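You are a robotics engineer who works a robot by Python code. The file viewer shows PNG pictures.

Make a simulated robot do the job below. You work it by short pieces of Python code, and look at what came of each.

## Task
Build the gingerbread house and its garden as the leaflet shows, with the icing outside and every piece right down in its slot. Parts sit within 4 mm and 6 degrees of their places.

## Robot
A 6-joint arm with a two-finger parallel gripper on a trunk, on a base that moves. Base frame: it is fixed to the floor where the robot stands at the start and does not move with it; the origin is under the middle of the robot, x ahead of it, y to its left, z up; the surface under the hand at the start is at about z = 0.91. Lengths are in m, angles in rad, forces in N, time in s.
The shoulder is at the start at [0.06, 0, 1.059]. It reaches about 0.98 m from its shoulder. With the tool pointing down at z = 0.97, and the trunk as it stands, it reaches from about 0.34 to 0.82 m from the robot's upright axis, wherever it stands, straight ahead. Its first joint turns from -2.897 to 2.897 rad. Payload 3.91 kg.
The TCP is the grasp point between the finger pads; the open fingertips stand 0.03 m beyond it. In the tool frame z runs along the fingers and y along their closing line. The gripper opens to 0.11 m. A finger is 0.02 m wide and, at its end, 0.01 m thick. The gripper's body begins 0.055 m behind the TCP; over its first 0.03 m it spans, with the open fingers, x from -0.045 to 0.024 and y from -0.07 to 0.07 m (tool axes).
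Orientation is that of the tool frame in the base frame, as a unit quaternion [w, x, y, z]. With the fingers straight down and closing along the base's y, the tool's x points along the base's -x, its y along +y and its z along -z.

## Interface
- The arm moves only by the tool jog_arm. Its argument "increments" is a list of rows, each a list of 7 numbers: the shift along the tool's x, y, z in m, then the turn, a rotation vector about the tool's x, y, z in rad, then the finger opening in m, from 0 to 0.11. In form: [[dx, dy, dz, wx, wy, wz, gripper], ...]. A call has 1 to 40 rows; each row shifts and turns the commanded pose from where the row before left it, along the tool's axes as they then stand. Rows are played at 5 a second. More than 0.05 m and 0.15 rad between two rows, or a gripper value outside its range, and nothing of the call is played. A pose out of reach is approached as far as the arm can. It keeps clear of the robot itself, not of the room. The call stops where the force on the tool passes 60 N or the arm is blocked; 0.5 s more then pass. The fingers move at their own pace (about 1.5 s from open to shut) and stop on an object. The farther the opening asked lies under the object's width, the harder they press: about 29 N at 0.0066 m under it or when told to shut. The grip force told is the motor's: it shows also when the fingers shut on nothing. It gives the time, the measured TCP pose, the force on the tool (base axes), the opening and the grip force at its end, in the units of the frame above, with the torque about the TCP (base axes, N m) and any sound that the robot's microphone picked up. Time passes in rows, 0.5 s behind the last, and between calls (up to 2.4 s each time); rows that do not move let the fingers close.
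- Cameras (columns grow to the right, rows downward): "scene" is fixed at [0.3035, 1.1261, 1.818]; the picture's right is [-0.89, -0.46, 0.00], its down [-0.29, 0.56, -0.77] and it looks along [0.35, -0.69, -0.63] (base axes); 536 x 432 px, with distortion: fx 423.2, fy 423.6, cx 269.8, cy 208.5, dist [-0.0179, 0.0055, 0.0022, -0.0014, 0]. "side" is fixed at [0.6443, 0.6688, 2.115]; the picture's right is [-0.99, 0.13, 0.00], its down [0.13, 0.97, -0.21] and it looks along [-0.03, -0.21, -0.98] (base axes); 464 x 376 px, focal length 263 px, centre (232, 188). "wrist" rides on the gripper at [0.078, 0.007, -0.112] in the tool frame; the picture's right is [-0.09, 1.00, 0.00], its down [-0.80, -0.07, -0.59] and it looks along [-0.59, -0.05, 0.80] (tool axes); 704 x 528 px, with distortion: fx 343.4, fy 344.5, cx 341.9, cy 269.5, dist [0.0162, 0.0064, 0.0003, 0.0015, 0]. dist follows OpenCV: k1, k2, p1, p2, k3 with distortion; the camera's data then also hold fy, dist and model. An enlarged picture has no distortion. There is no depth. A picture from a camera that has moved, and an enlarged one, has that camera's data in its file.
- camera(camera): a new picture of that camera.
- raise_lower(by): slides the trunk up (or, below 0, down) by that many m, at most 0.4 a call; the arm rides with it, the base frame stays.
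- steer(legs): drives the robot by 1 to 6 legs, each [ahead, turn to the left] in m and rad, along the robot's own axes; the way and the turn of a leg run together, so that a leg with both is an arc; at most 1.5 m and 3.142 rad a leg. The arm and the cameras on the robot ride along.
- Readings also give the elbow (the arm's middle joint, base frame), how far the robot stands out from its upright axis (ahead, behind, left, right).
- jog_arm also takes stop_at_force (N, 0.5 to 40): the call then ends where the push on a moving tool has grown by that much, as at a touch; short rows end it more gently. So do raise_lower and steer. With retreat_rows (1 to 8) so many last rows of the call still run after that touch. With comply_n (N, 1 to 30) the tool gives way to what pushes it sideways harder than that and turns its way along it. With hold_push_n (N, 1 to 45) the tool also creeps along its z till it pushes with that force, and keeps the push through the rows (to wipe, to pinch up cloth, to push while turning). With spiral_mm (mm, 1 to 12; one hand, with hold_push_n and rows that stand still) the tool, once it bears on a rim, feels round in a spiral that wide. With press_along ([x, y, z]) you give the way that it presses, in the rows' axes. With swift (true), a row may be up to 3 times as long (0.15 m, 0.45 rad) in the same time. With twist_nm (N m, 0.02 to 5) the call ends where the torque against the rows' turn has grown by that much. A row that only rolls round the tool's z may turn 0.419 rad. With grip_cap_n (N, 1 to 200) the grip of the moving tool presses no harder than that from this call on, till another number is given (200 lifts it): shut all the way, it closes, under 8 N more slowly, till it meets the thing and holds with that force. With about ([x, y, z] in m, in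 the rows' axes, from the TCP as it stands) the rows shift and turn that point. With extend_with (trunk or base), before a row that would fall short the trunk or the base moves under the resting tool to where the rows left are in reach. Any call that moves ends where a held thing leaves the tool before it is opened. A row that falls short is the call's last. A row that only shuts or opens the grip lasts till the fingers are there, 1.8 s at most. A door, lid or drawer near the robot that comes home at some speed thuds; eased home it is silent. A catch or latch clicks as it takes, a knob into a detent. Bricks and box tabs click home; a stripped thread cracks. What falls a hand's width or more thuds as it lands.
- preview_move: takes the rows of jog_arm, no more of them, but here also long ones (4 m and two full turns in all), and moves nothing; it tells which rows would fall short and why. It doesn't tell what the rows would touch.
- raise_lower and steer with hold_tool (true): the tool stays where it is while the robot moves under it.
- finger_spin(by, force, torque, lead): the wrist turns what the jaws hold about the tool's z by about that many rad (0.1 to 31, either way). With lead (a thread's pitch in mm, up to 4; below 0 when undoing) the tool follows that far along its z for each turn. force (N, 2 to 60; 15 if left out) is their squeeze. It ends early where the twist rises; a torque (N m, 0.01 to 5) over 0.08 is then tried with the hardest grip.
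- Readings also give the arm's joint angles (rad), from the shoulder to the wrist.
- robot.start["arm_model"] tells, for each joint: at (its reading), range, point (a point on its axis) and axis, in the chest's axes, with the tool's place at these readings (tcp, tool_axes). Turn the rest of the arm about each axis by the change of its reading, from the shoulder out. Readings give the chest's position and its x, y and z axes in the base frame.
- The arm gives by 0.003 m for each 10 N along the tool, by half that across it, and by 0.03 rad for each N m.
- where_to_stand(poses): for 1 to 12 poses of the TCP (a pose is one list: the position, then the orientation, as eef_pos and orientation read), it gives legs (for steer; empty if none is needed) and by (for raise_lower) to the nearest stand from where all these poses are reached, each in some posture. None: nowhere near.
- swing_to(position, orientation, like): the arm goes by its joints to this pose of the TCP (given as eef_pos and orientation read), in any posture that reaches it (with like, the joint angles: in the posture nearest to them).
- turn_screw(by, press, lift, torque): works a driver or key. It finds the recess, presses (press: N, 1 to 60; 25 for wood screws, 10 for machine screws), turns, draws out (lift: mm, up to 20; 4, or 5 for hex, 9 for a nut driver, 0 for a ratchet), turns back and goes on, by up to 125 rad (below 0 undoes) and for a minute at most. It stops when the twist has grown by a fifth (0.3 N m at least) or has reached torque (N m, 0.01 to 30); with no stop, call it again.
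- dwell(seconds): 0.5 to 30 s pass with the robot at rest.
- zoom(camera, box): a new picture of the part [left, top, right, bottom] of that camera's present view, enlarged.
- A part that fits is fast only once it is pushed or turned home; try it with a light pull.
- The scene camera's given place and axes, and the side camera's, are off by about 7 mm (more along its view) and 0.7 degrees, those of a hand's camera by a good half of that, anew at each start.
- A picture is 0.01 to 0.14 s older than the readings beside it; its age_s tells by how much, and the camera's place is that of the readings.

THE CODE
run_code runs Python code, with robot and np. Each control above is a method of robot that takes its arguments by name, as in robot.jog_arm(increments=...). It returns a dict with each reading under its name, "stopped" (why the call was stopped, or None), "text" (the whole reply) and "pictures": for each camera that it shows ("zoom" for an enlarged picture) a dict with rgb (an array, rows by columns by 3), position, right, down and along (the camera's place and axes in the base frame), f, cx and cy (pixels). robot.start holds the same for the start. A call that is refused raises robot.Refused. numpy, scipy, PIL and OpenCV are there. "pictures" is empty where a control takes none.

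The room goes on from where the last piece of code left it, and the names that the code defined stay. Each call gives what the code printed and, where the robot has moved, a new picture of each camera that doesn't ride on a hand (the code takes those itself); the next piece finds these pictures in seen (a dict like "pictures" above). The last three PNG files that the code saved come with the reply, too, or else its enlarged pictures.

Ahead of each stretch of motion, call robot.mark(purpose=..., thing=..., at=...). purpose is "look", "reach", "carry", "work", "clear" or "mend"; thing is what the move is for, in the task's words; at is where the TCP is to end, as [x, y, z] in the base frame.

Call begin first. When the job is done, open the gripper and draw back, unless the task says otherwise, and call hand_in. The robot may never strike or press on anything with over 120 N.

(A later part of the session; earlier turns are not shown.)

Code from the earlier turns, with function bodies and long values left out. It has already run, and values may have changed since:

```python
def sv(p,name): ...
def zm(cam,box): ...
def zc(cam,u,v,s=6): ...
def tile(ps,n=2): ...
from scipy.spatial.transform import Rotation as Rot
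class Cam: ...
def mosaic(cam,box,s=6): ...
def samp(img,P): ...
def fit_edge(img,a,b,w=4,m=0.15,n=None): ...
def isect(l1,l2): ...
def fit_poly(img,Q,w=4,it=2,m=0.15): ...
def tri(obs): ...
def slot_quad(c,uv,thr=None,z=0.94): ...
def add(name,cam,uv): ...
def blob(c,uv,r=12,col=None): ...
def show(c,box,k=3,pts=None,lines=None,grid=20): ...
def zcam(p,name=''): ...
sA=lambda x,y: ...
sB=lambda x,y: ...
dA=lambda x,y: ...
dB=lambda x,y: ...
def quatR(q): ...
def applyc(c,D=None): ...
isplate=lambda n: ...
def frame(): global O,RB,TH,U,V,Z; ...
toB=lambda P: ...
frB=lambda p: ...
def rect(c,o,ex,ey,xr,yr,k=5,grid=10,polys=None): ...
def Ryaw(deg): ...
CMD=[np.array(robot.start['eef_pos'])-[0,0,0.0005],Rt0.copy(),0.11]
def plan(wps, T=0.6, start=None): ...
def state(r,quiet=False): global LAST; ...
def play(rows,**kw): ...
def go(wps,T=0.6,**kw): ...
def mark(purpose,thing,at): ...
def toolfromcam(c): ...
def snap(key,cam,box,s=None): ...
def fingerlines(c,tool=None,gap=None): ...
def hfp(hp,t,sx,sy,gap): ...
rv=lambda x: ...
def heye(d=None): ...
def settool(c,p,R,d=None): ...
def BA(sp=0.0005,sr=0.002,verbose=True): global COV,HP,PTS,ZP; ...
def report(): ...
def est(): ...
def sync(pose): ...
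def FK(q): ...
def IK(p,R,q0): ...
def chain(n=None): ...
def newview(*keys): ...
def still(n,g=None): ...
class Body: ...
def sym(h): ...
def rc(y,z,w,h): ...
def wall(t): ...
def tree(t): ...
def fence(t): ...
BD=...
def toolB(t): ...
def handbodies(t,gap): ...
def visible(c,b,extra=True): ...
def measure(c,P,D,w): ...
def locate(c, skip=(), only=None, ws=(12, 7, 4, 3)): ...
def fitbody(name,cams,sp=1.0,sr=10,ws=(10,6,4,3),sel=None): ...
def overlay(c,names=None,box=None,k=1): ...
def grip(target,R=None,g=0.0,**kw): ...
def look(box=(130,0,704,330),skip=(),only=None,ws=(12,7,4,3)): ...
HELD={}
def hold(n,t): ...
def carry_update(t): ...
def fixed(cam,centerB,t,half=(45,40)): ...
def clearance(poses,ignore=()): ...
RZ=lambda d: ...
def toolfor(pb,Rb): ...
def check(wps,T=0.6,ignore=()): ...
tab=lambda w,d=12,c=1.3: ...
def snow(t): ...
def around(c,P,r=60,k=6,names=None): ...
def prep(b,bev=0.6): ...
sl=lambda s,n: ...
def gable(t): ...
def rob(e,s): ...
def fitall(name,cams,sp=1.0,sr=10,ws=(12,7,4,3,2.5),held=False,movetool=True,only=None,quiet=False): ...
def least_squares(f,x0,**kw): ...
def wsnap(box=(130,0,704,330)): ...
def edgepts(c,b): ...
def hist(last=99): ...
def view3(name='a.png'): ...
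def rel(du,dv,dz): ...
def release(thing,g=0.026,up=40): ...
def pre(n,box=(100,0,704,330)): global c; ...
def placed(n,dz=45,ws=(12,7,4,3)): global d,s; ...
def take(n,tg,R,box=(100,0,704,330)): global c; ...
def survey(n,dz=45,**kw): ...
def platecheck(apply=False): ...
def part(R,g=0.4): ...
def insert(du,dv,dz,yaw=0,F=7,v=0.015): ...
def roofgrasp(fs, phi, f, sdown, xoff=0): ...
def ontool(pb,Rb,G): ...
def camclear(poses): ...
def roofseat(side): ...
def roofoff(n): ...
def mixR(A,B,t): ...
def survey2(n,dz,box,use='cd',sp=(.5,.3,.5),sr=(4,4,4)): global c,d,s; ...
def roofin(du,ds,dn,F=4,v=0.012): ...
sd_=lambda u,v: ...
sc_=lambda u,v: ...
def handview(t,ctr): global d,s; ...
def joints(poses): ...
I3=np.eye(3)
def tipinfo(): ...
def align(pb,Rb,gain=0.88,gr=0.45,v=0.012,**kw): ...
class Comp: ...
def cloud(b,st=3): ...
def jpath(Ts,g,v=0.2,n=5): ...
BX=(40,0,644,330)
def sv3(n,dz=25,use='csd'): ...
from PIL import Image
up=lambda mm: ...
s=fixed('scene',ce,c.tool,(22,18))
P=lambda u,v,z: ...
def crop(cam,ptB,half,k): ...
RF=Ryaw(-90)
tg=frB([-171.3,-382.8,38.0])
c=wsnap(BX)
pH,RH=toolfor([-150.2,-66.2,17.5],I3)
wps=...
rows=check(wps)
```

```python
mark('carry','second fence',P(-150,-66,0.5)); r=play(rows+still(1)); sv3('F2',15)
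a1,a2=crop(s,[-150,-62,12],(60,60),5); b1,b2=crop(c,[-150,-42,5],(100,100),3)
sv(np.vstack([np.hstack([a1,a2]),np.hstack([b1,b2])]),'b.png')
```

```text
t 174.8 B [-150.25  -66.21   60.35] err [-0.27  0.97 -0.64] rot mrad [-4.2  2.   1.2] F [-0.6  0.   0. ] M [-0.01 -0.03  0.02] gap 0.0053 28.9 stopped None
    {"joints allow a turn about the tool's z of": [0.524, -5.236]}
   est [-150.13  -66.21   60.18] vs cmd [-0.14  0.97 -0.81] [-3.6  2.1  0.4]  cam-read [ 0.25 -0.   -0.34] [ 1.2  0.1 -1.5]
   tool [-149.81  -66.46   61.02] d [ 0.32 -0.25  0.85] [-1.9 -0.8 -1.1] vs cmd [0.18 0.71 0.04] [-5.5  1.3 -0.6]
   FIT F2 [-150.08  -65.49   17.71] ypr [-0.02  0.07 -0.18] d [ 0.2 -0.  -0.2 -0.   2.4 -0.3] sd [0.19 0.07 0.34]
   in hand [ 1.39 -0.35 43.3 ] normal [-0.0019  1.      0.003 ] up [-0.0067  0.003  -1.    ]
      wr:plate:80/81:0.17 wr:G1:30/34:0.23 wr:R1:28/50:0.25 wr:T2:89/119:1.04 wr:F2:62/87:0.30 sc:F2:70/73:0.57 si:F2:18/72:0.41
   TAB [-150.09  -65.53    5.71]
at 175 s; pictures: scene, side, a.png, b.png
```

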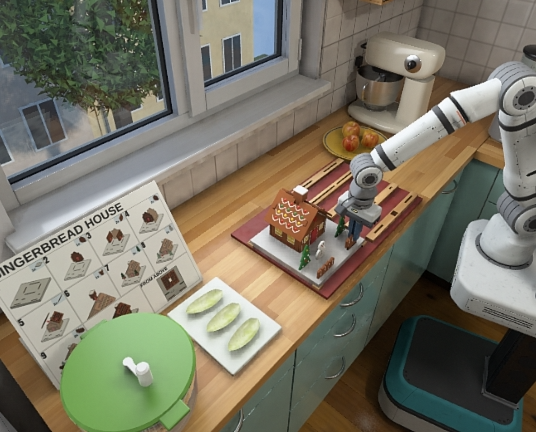

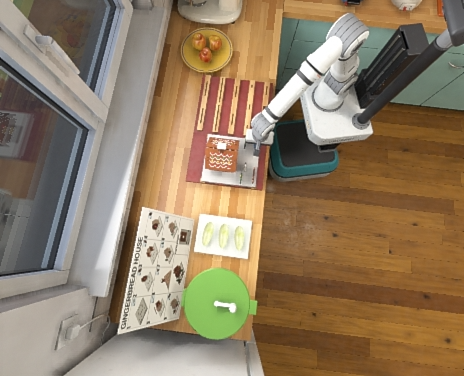

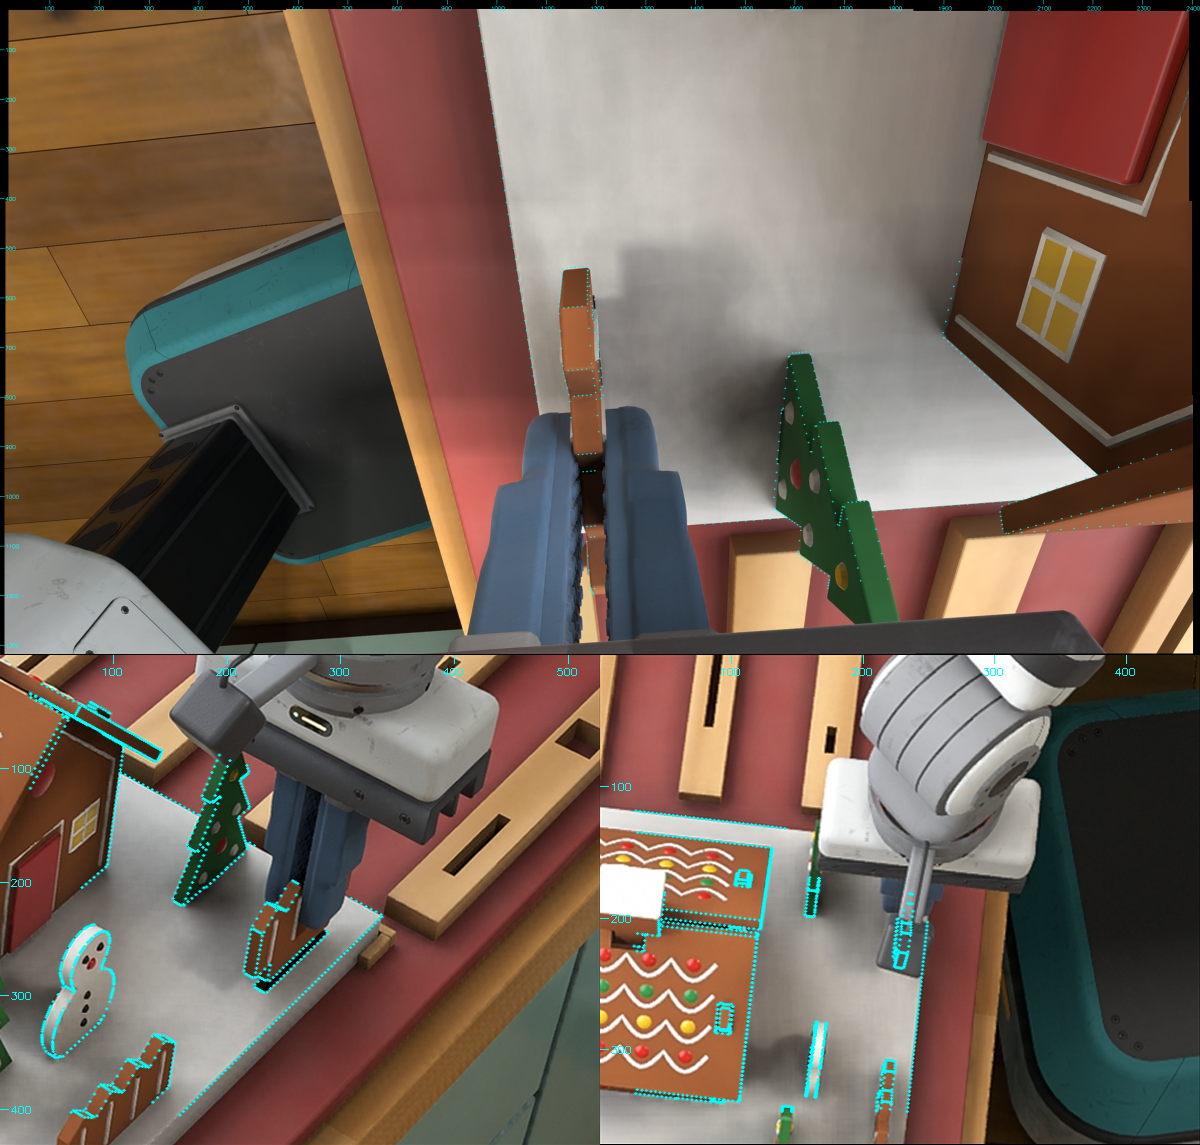

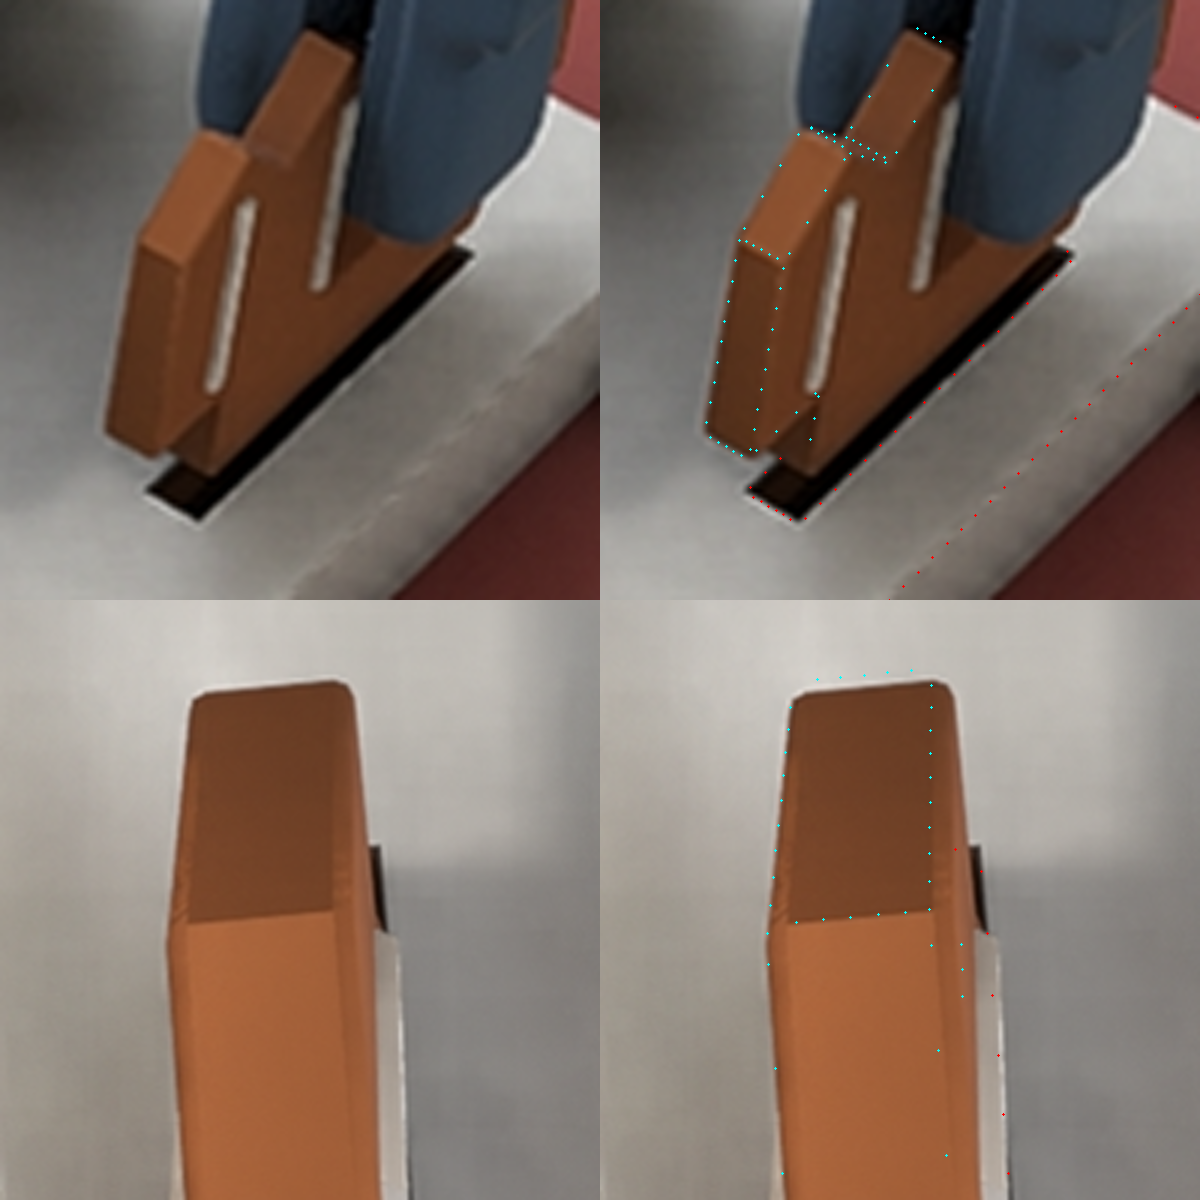

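```python
r=insert(-0.2,-0.35,20.0,F=6); sv3('F2',15,use='cs')
a1,a2=crop(s,[-150,-62,8],(60,60),5); b1,b2=crop(c,[-150,-38,5],(100,100),3)
sv(np.vstack([np.hstack([a1,a2]),np.hstack([b1,b2])]),'a.png')
```

```text
t 176.3 B [-147.73  -66.8    55.65] err [ 2.28  0.01 14.62] rot mrad [ 2.9 -0.5  1.8] F [ 0.4 -0.6  1.1] M [0.03 0.01 0.  ] gap 0.0053 28.5 stopped stopped in row 5: the force on the tool changed by as much as was asked; the commanded pose now lies on the row's line, as far along as the tool got
    {"joints allow a turn about the tool's z of": [0.524, -5.236], 'stopped in row 5': "the force on the tool changed by as much as was asked; the commanded pose now lies on the row's line, as far along as the tool got"}
   est [-148.22  -66.97   55.96] vs cmd [-0.49 -0.17  0.32] [ 0.   1.  -0.9]  cam-read [-0.98 -0.35  0.63] [ 0.   2.  -1.8]
   tool [-148.44  -66.77   56.61] d [-0.23  0.2   0.65] [-1.5 -0.3 -0.7] vs cmd [-0.72  0.03  0.97] [-1.5  0.7 -1.6]
   FIT F2 [-148.7   -65.79   13.2 ] ypr [-0.    0.03 -0.11] d [ 0.1 -0.  -0.1 -1.   2.2 -0.4] sd [0.19 0.08 0.34]
   in hand [ 1.34 -0.33 43.4 ] normal [-0.0018  1.      0.0021] up [-0.0064  0.0021 -1.    ]
      wr:plate:70/70:0.15 wr:G1:31/34:0.28 wr:R1:22/39:0.25 wr:T2:79/115:1.02 wr:F2:64/88:0.38 sc:F2:74/75:0.61
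   TAB [-148.71  -65.81    1.2 ]
at 176 s; pictures: scene, side, a.png
```

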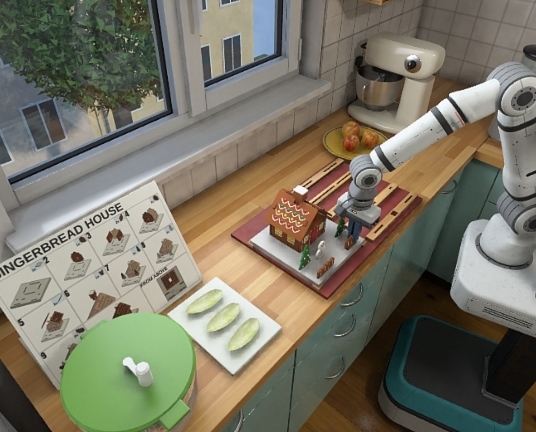

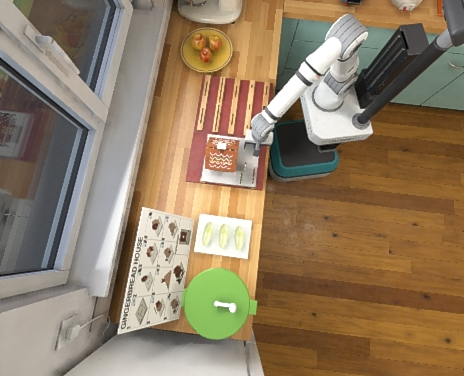

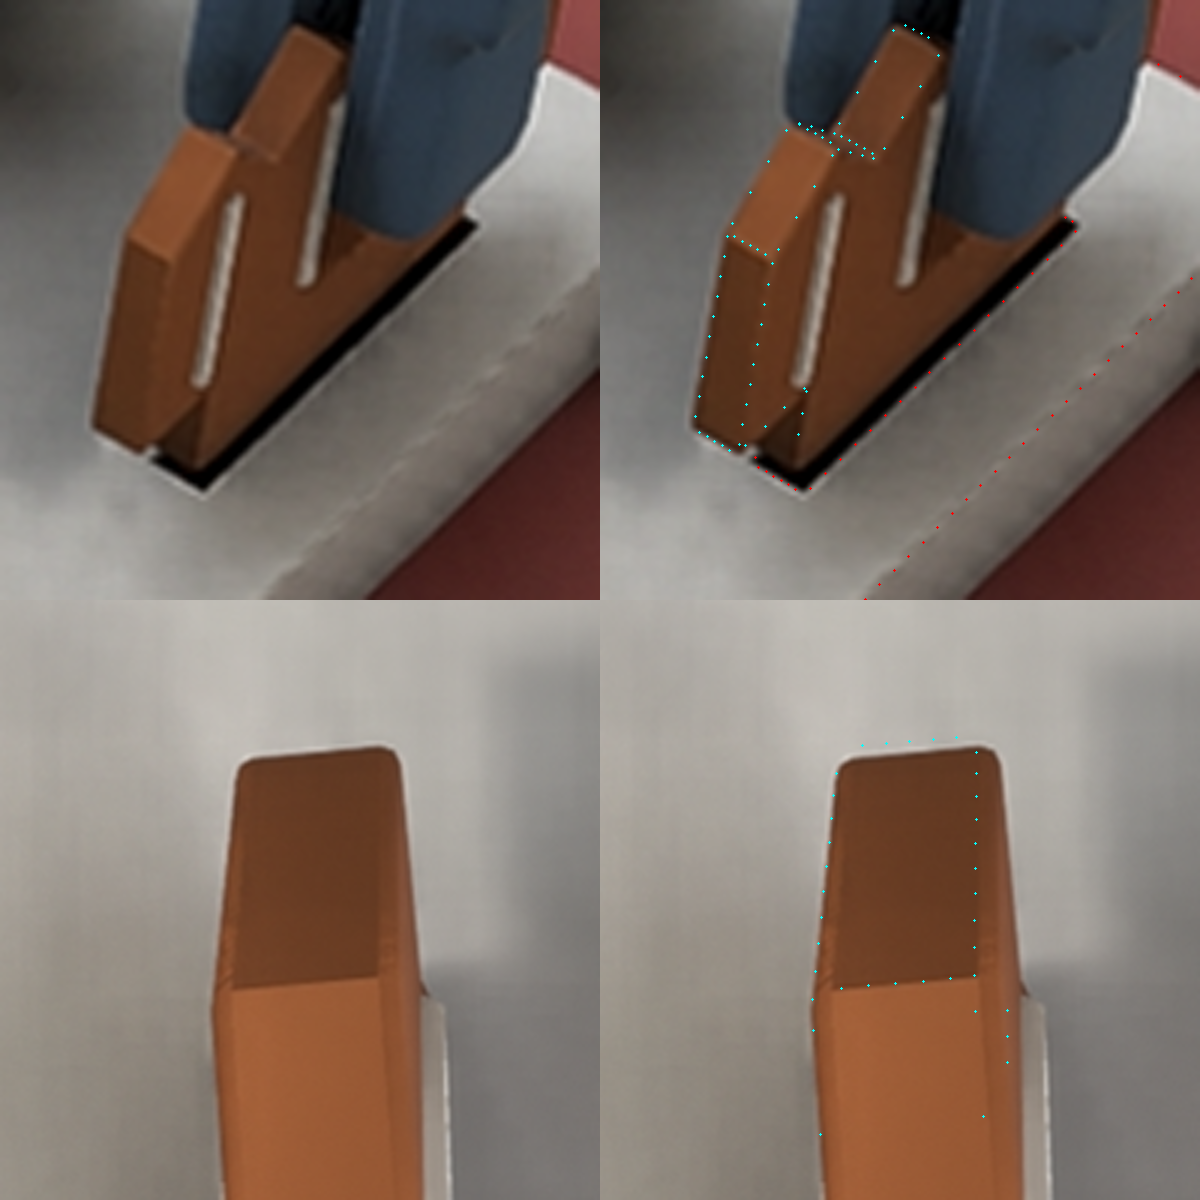

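```python
r=insert(-1.45,0.0,15.4,F=6); sv3('F2',15,use='cs')
a1,a2=crop(s,[-150,-62,8],(60,60),5); b1,b2=crop(c,[-150,-38,5],(100,100),3)
sv(np.vstack([np.hstack([a1,a2]),np.hstack([b1,b2])]),'a.png')
```

```text
t 178.5 B [-150.57  -65.78   43.15] err [-0.68  1.    1.93] rot mrad [ 4.7 -3.1 -1.2] F [ 0.4 -1.1  0.8] M [ 0.02 -0.   -0.01] gap 0.0053 29.4 stopped stopped in row 8: the force on the tool changed by as much as was asked; the commanded pose now lies on the row's line, as far along as the tool got
    {"joints allow a turn about the tool's z of": [0.524, -5.236], 'stopped in row 8': "the force on the tool changed by as much as was asked; the commanded pose now lies on the row's line, as far along as the tool got"}
   est [-150.69  -66.87   43.8 ] vs cmd [-0.12 -1.1   0.66] [-0.4  0.1  0.7]  cam-read [-0.24 -2.19  1.32] [-0.8  0.2  1.4]
   tool [-150.51  -66.76   44.68] d [0.19 0.11 0.88] [-2.1 -1.  -0.3] vs cmd [ 0.07 -0.99  1.53] [-2.5 -0.9  0.4]
   FIT F2 [-150.58  -65.85    1.19] ypr [-0.08 -0.28 -0.1 ] d [ 0.  -0.   0.  -2.3  0.2  0.1] sd [0.19 0.08 0.34]
   in hand [ 1.18 -0.32 43.49] normal [-0.0023  1.      0.0007] up [-0.0045  0.0007 -1.    ]
      wr:plate:86/87:0.16 wr:G1:31/35:0.24 wr:R1:16/16:0.22 wr:T2:57/98:0.76 wr:F2:68/87:0.46 sc:F2:69/71:0.72
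   TAB [-150.52  -65.87  -10.81]
at 178 s; pictures: scene, side, a.png
```

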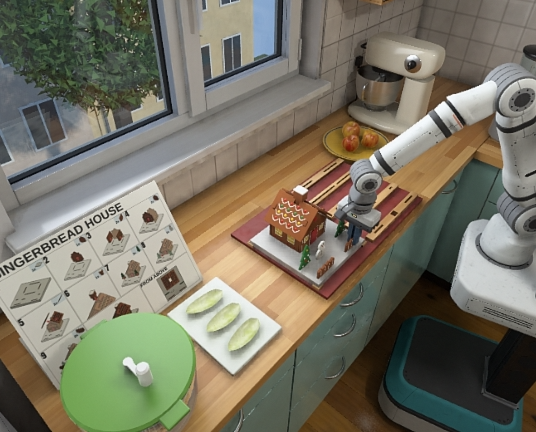

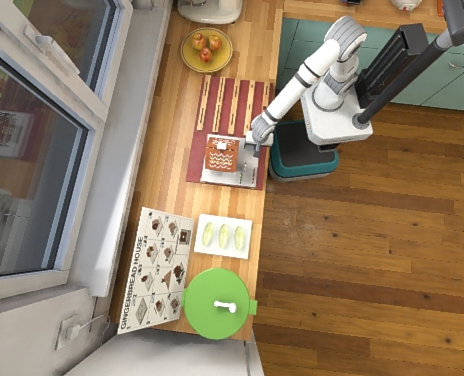

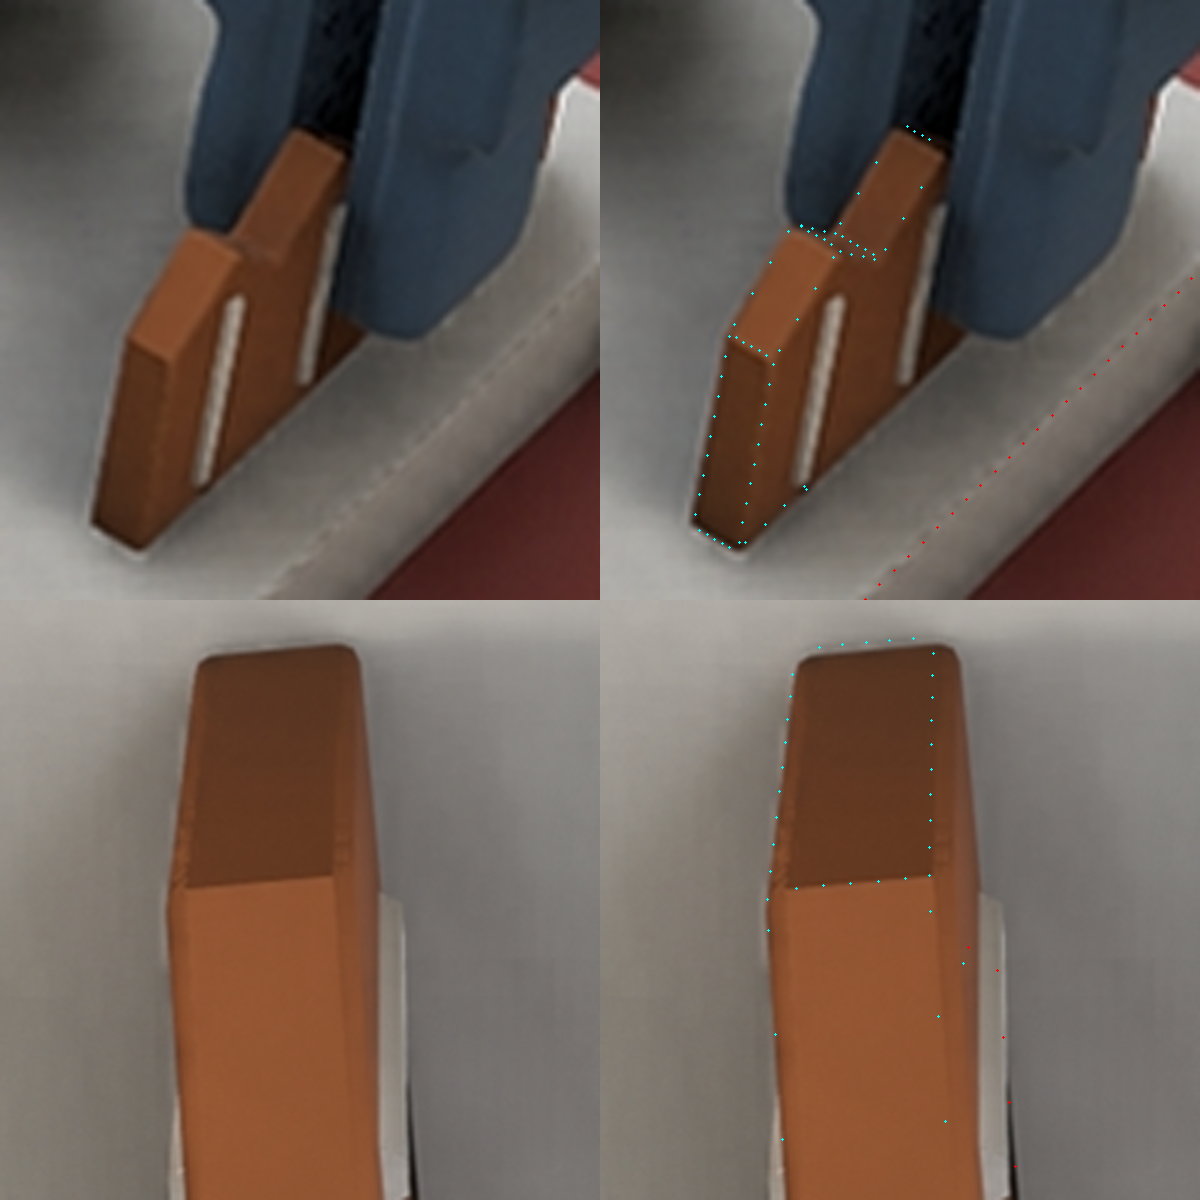

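```python
pE=frB([-185,-120,190])
mark('clear','second fence',pE); HELD.clear(); play(still(1,0.016)); sync(est())
wps=[(rel(0,0,45),None,0.022,0.12),(pE,RF,0.08,0.16)]
rows=check(wps)
r=play(rows+still(1,0.08))
c=wsnap(BX)
for n,dz in [('F2',15),('F1',15),('S',30),('T1',30),('T2',30),('G1',45),('W2',30),('R2',-40)]:
    placed(n,dz,ws=(10,6,4))
z=robot.zoom(camera='scene',box=[245,180,372,292])['pictures']['zoom']['rgb']; z2=robot.zoom(camera='side',box=[196,128,266,192])['pictures']['zoom']['rgb']
import cv2
Image.fromarray(cv2.resize(z,None,fx=2,fy=2,interpolation=cv2.INTER_CUBIC)).save('a.png'); Image.fromarray(cv2.resize(z2,None,fx=2,fy=2,interpolation=cv2.INTER_CUBIC)).save('b.png')
z3=robot.zoom(camera='scene',box=[100,195,210,310])['pictures']['zoom']['rgb']; Image.fromarray(cv2.resize(z3,None,fx=2,fy=2,interpolation=cv2.INTER_CUBIC)).save('c.png')
```

```text
t 179.1 B [-150.5   -65.65   42.85] err [ 0.01  1.11 -1.83] rot mrad [ 2.5  0.9 -0.4] F [0.3 1.1 0.1] M [0.02 0.   0.03] gap 0.0164 0.0 stopped None
    {'mean force': [-0.34, 0.1, 0.67], "joints allow a turn about the tool's z of": [0.524, -5.236]}
   est [-150.64  -66.75   43.5 ] vs cmd [-0.13  0.01 -1.18] [2.1 1.1 0.3]  cam-read [-0.28 -2.19  1.32] [-0.8  0.5  1.3]
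9 rows; clear: /5F2 /5F2 /14F2 /31T2 /38T2 /56T2 /- /- /-
every row is in reach
t 181.2 B [-185.59 -121.14  190.45] err [-0.59 -1.14  0.45] rot mrad [-5.6 -0.7  3.4] F [-0.5  0.5 -0.3] M [-0.02  0.01 -0.01] gap 0.08 0.0 stopped None
    {"joints allow a turn about the tool's z of": [0.524, -5.236]}
   est [-185.42 -121.22  189.65] vs cmd [-0.42 -1.22 -0.35] [-5.5 -2.1  2.8]  cam-read [ 0.35 -0.16 -1.6 ] [ 0.2 -2.8 -1.2]
   FIT F2 [-150.51  -65.57    1.03] ypr [-0.35  0.03 -0.09] d [ 0.1  0.3 -0.2  0.2  5.5 -4.7] sd [0.21 0.28 0.28]
      sc:F2:152/154:0.40 si:F2:106/135:0.46
   FIT F1 [-150.48   66.04    0.9 ] ypr [-0.29  0.17  0.05] d [-0.   0.   0.1 -0.5 -0.4 -0.3] sd [0.21 0.26 0.28]
      sc:F1:142/153:0.47 si:F1:118/135:0.56
   FIT S [-108.25   32.55    1.29] ypr [-0.83  0.13  0.23] d [-0.1  0.1  0.2  0.3 -1.1  1.3] sd [0.24 0.34 0.29]
      sc:S:180/193:0.41 si:S:123/125:0.85
   FIT T1 [-95.35  86.03   0.54] ypr [-0.68  0.65  0.69] d [ 0.  -0.1 -0.3  0.2  0.4 -2.3] sd [0.21 0.26 0.3 ]
      sc:T1:142/147:0.48 si:T1:117/127:0.64
   FIT T2 [-95.29 -85.94   0.05] ypr [-1.02  0.66  1.03] d [-0.  -0.1 -0.3  1.5  0.6 -4.9] sd [0.24 0.33 0.31]
      sc:T2:128/141:0.43 si:T2:108/129:0.46
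   FIT G1 [-55.21  -0.28   0.83] ypr [-0.44 -0.07  0.02] d [ 0.2 -0.   0.2 -2.5 -1.  -4.2] sd [0.23 0.3  0.3 ]
      sc:G1:163/182:0.28 si:G1:76/81:0.61
   FIT W2 [-0.39 57.39  0.4 ] ypr [-89.91   0.02   0.19] d [  0.    0.   -0.3 -12.    0.2  -3.7] sd [0.3  0.25 0.35]
      sc:W2:54/54:0.17 si:W2:28/28:0.29
   FIT R2 [  0.12   2.32 130.91] ypr [-90.19  46.19  -0.22] d [-0.1 -0.1 -0.2  4.2  0.6 -0.6] sd [0.11 0.2  0.23]
      sc:R2:287/300:0.42 si:R2:330/362:0.30
at 181 s; pictures: scene, side, a.png, b.png, c.png
```

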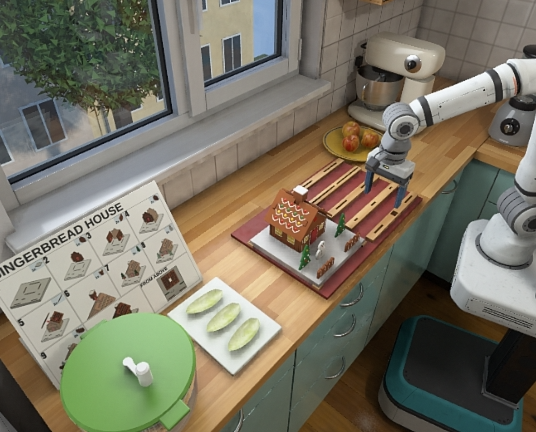

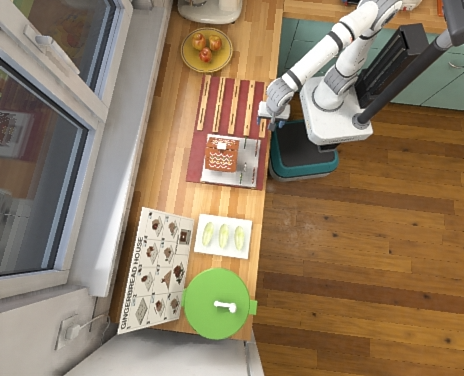

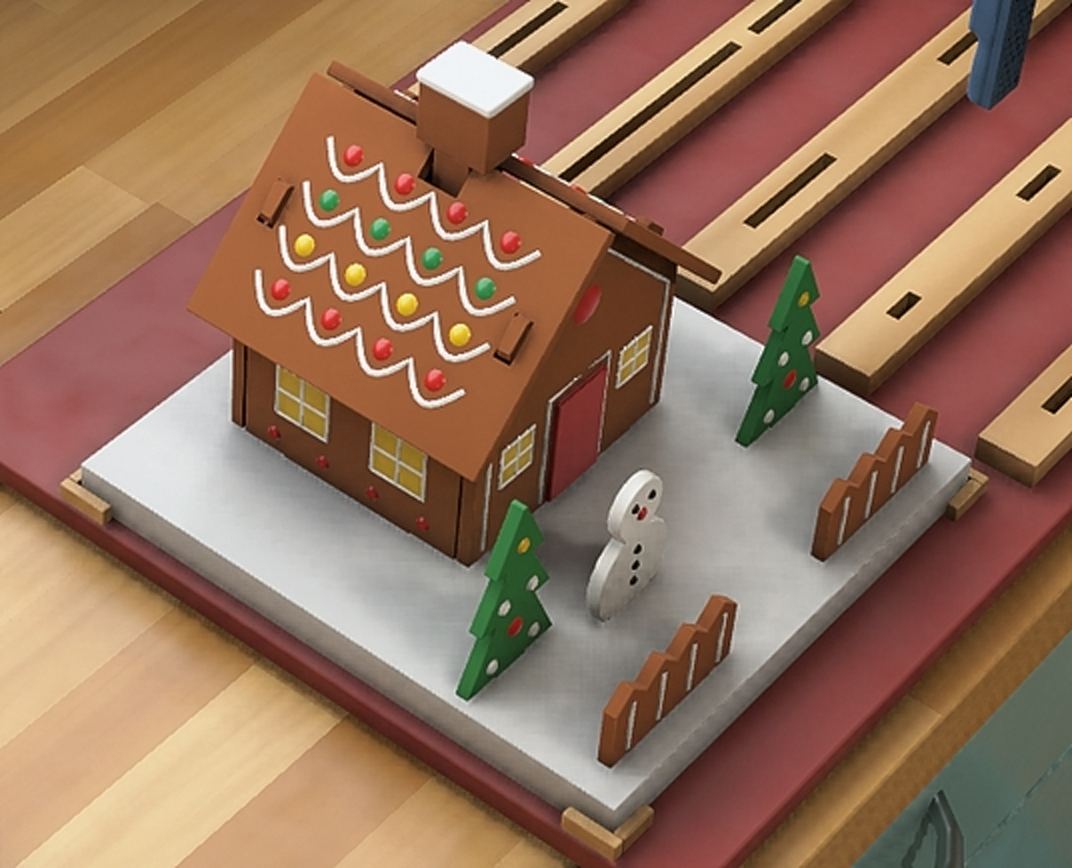

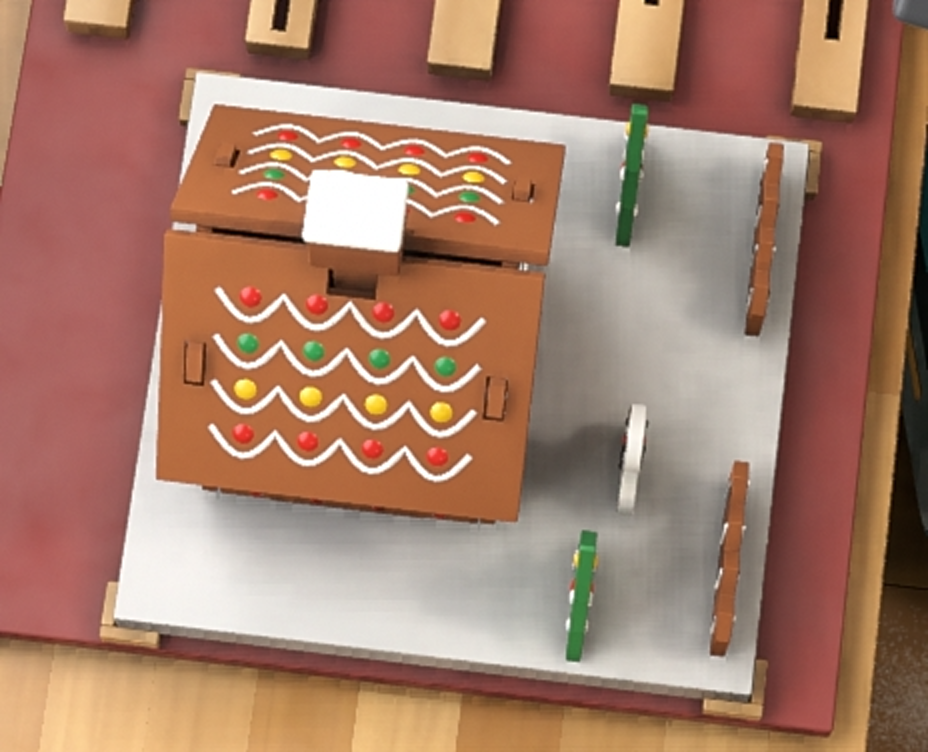

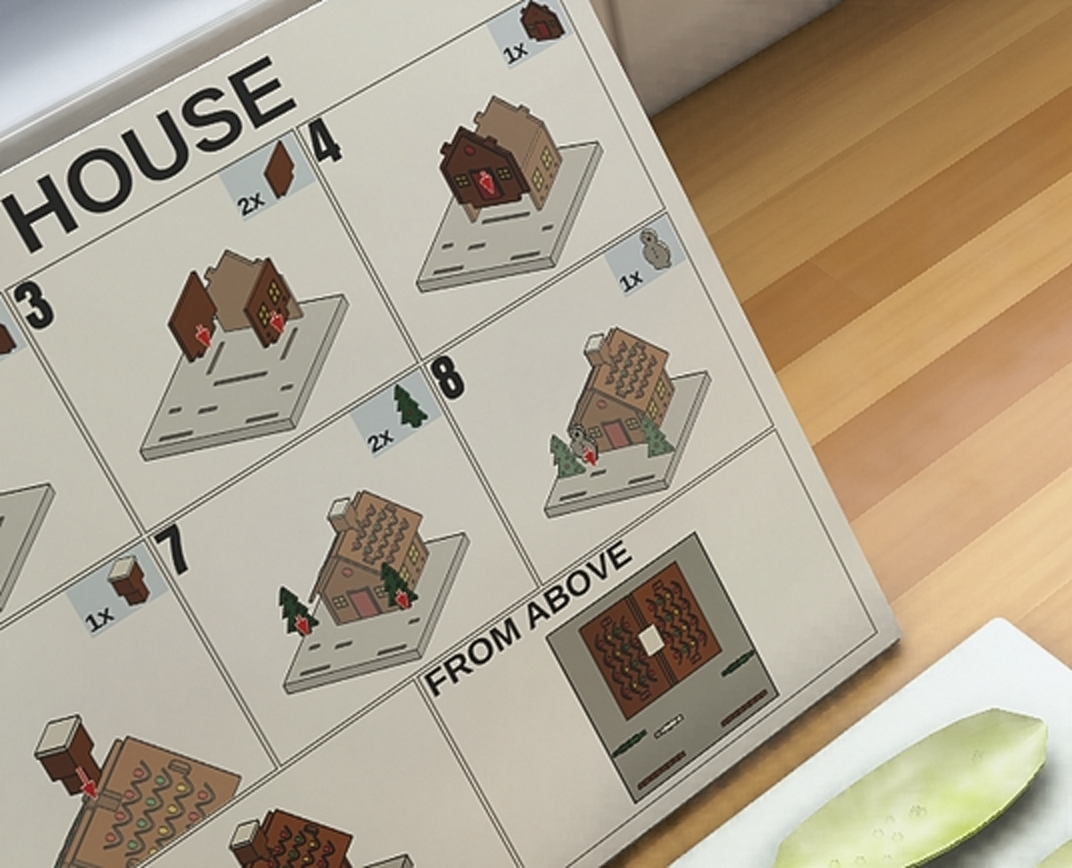

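```python
def Z(cam,box,w=600):
    z=robot.zoom(camera=cam,box=box)['pictures']['zoom']['rgb']; return cv2.resize(z,(w,w),interpolation=cv2.INTER_CUBIC)
Image.fromarray(np.vstack([np.hstack([Z('scene',[124,250,152,278]),Z('scene',[150,234,178,262])]),np.hstack([Z('scene',[153,260,183,290]),Z('side',[195,75,275,155])])])).save('a.png')
z=robot.zoom(camera='side',box=[112,200,204,338])['pictures']['zoom']['rgb']; Image.fromarray(cv2.resize(np.rot90(z,-1).copy(),None,fx=2.4,fy=2.4,interpolation=cv2.INTER_CUBIC)).save('b.png')
Image.fromarray(robot.camera(camera='wrist')['pictures']['wrist']['rgb']).save('c.png')
for n in BD:
    if not n.startswith('rk') and n not in ('plate','door'): print(n,BD[n].p.round(1),Rot.from_matrix(BD[n].R).as_euler('ZYX',degrees=True).round(1))
```

```text
G1 [-55.2  -0.3   0.8] [-0.4 -0.1  0. ]
G2 [54.6  0.5  0.5] [179.8  -0.1   0.4]
R1 [ -0.9  -3.1 131.7] [90.  45.1 -0.2]
R2 [  0.1   2.3 130.9] [-90.2  46.2  -0.2]
W1 [ -0.5 -56.6   0.6] [90.3 -0.5 -0.2]
W2 [-0.4 57.4  0.4] [-89.9   0.    0.2]
T1 [-95.3  86.    0.5] [-0.7  0.6  0.7]
T2 [-95.3 -85.9   0. ] [-1.   0.7  1. ]
S [-108.3   32.6    1.3] [-0.8  0.1  0.2]
F1 [-150.5   66.     0.9] [-0.3  0.2  0. ]
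F2 [-150.5  -65.6    1. ] [-0.3  0.  -0.1]
CH [ -1.   -1.6 134. ] [ 0.4 -0.3 -0.3]
at 181 s; pictures: a.png, b.png, c.png
```

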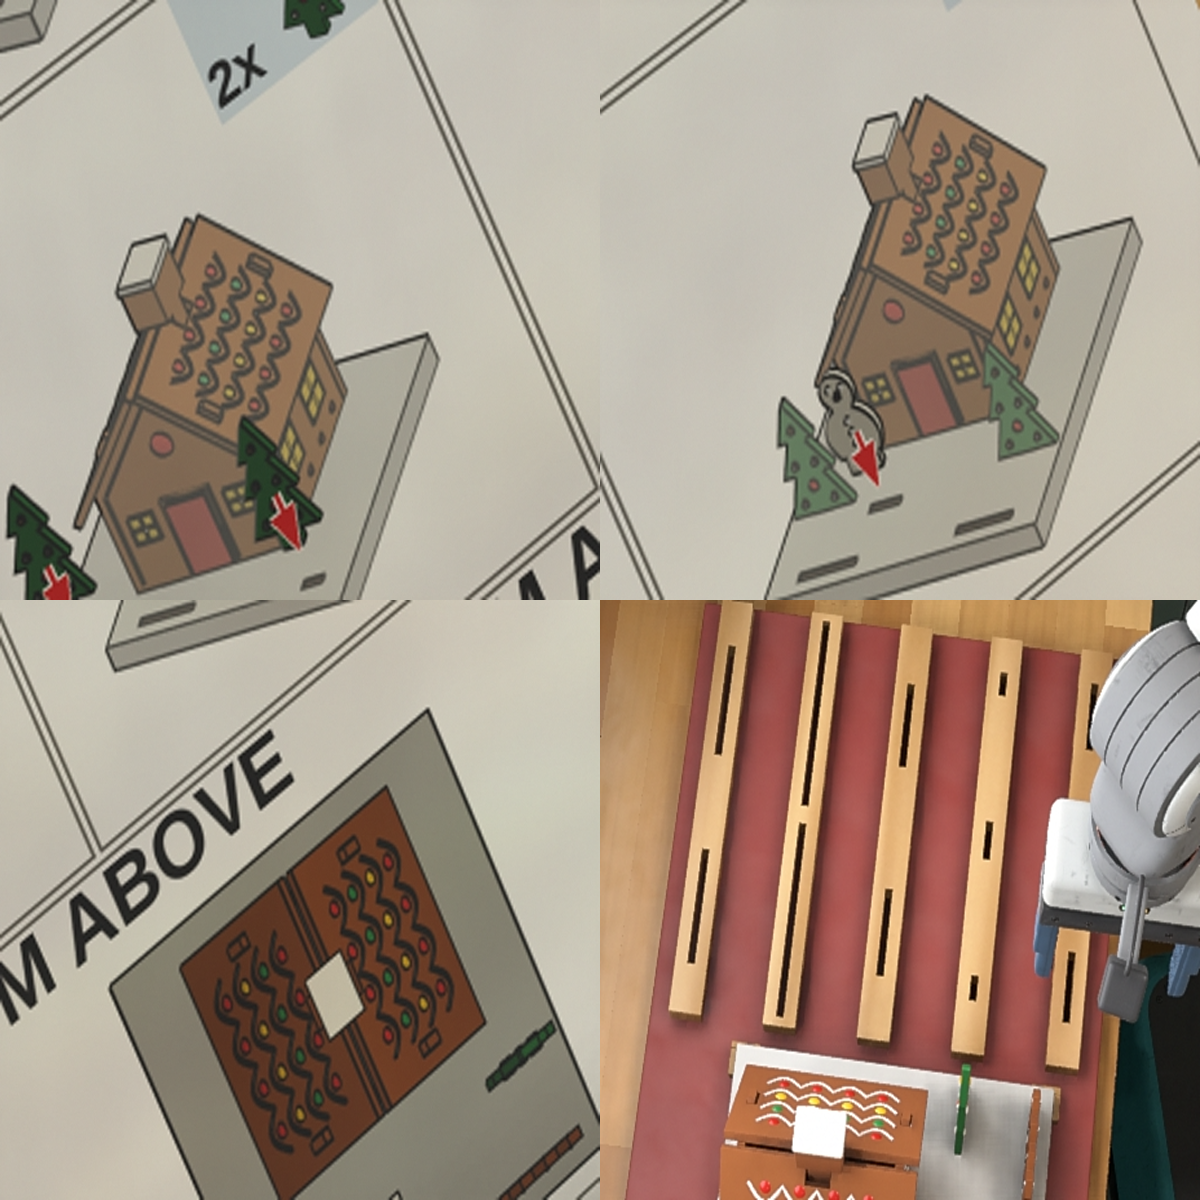

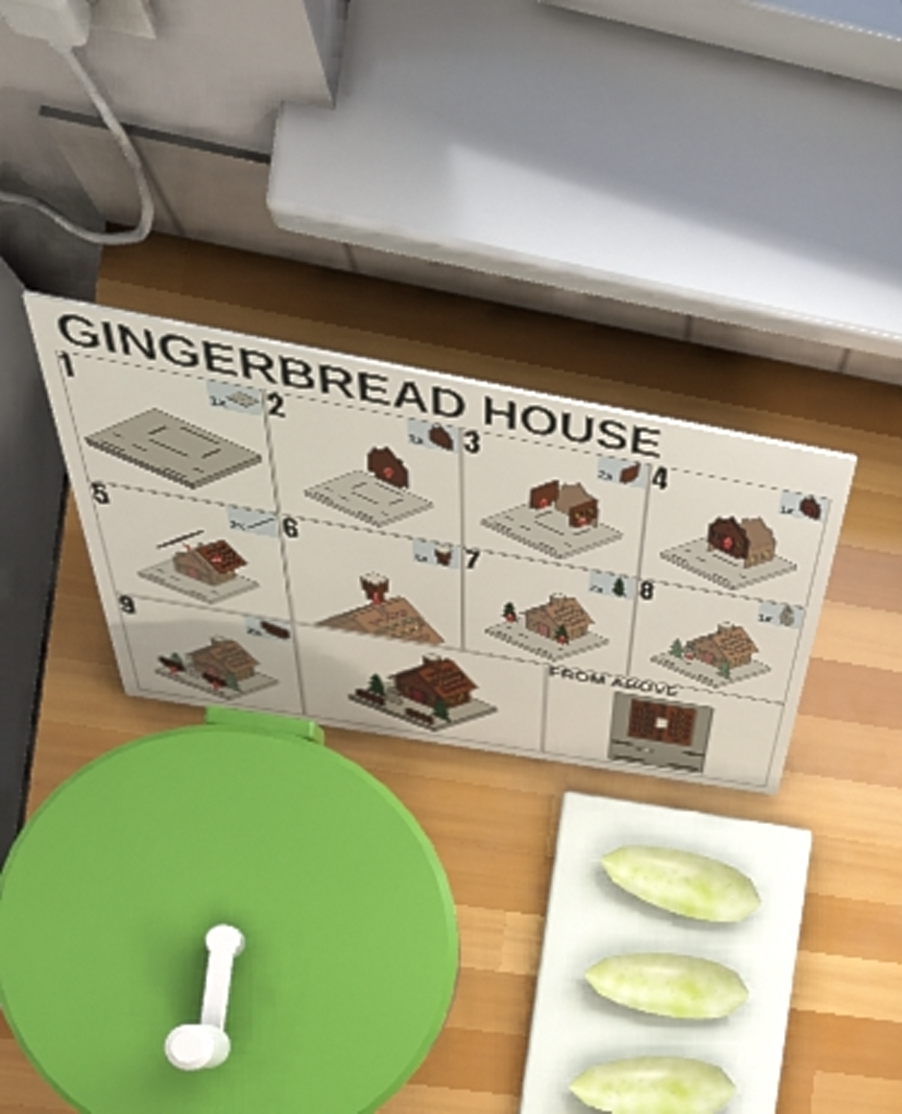

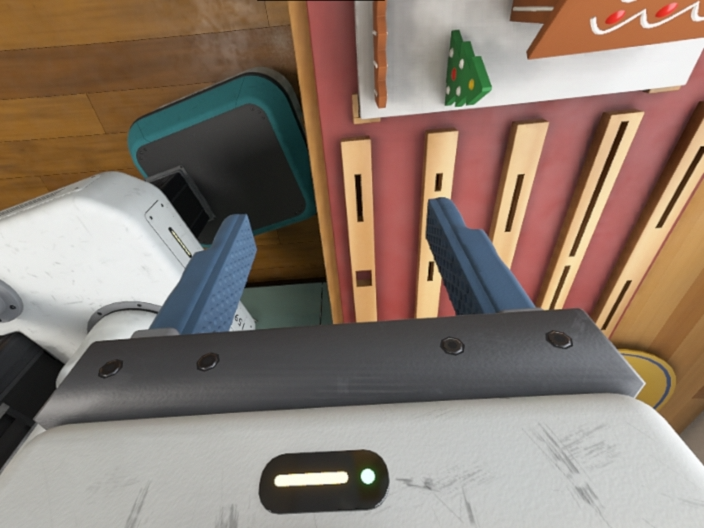

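Request:
hand_in()

```text
Handed in.
```

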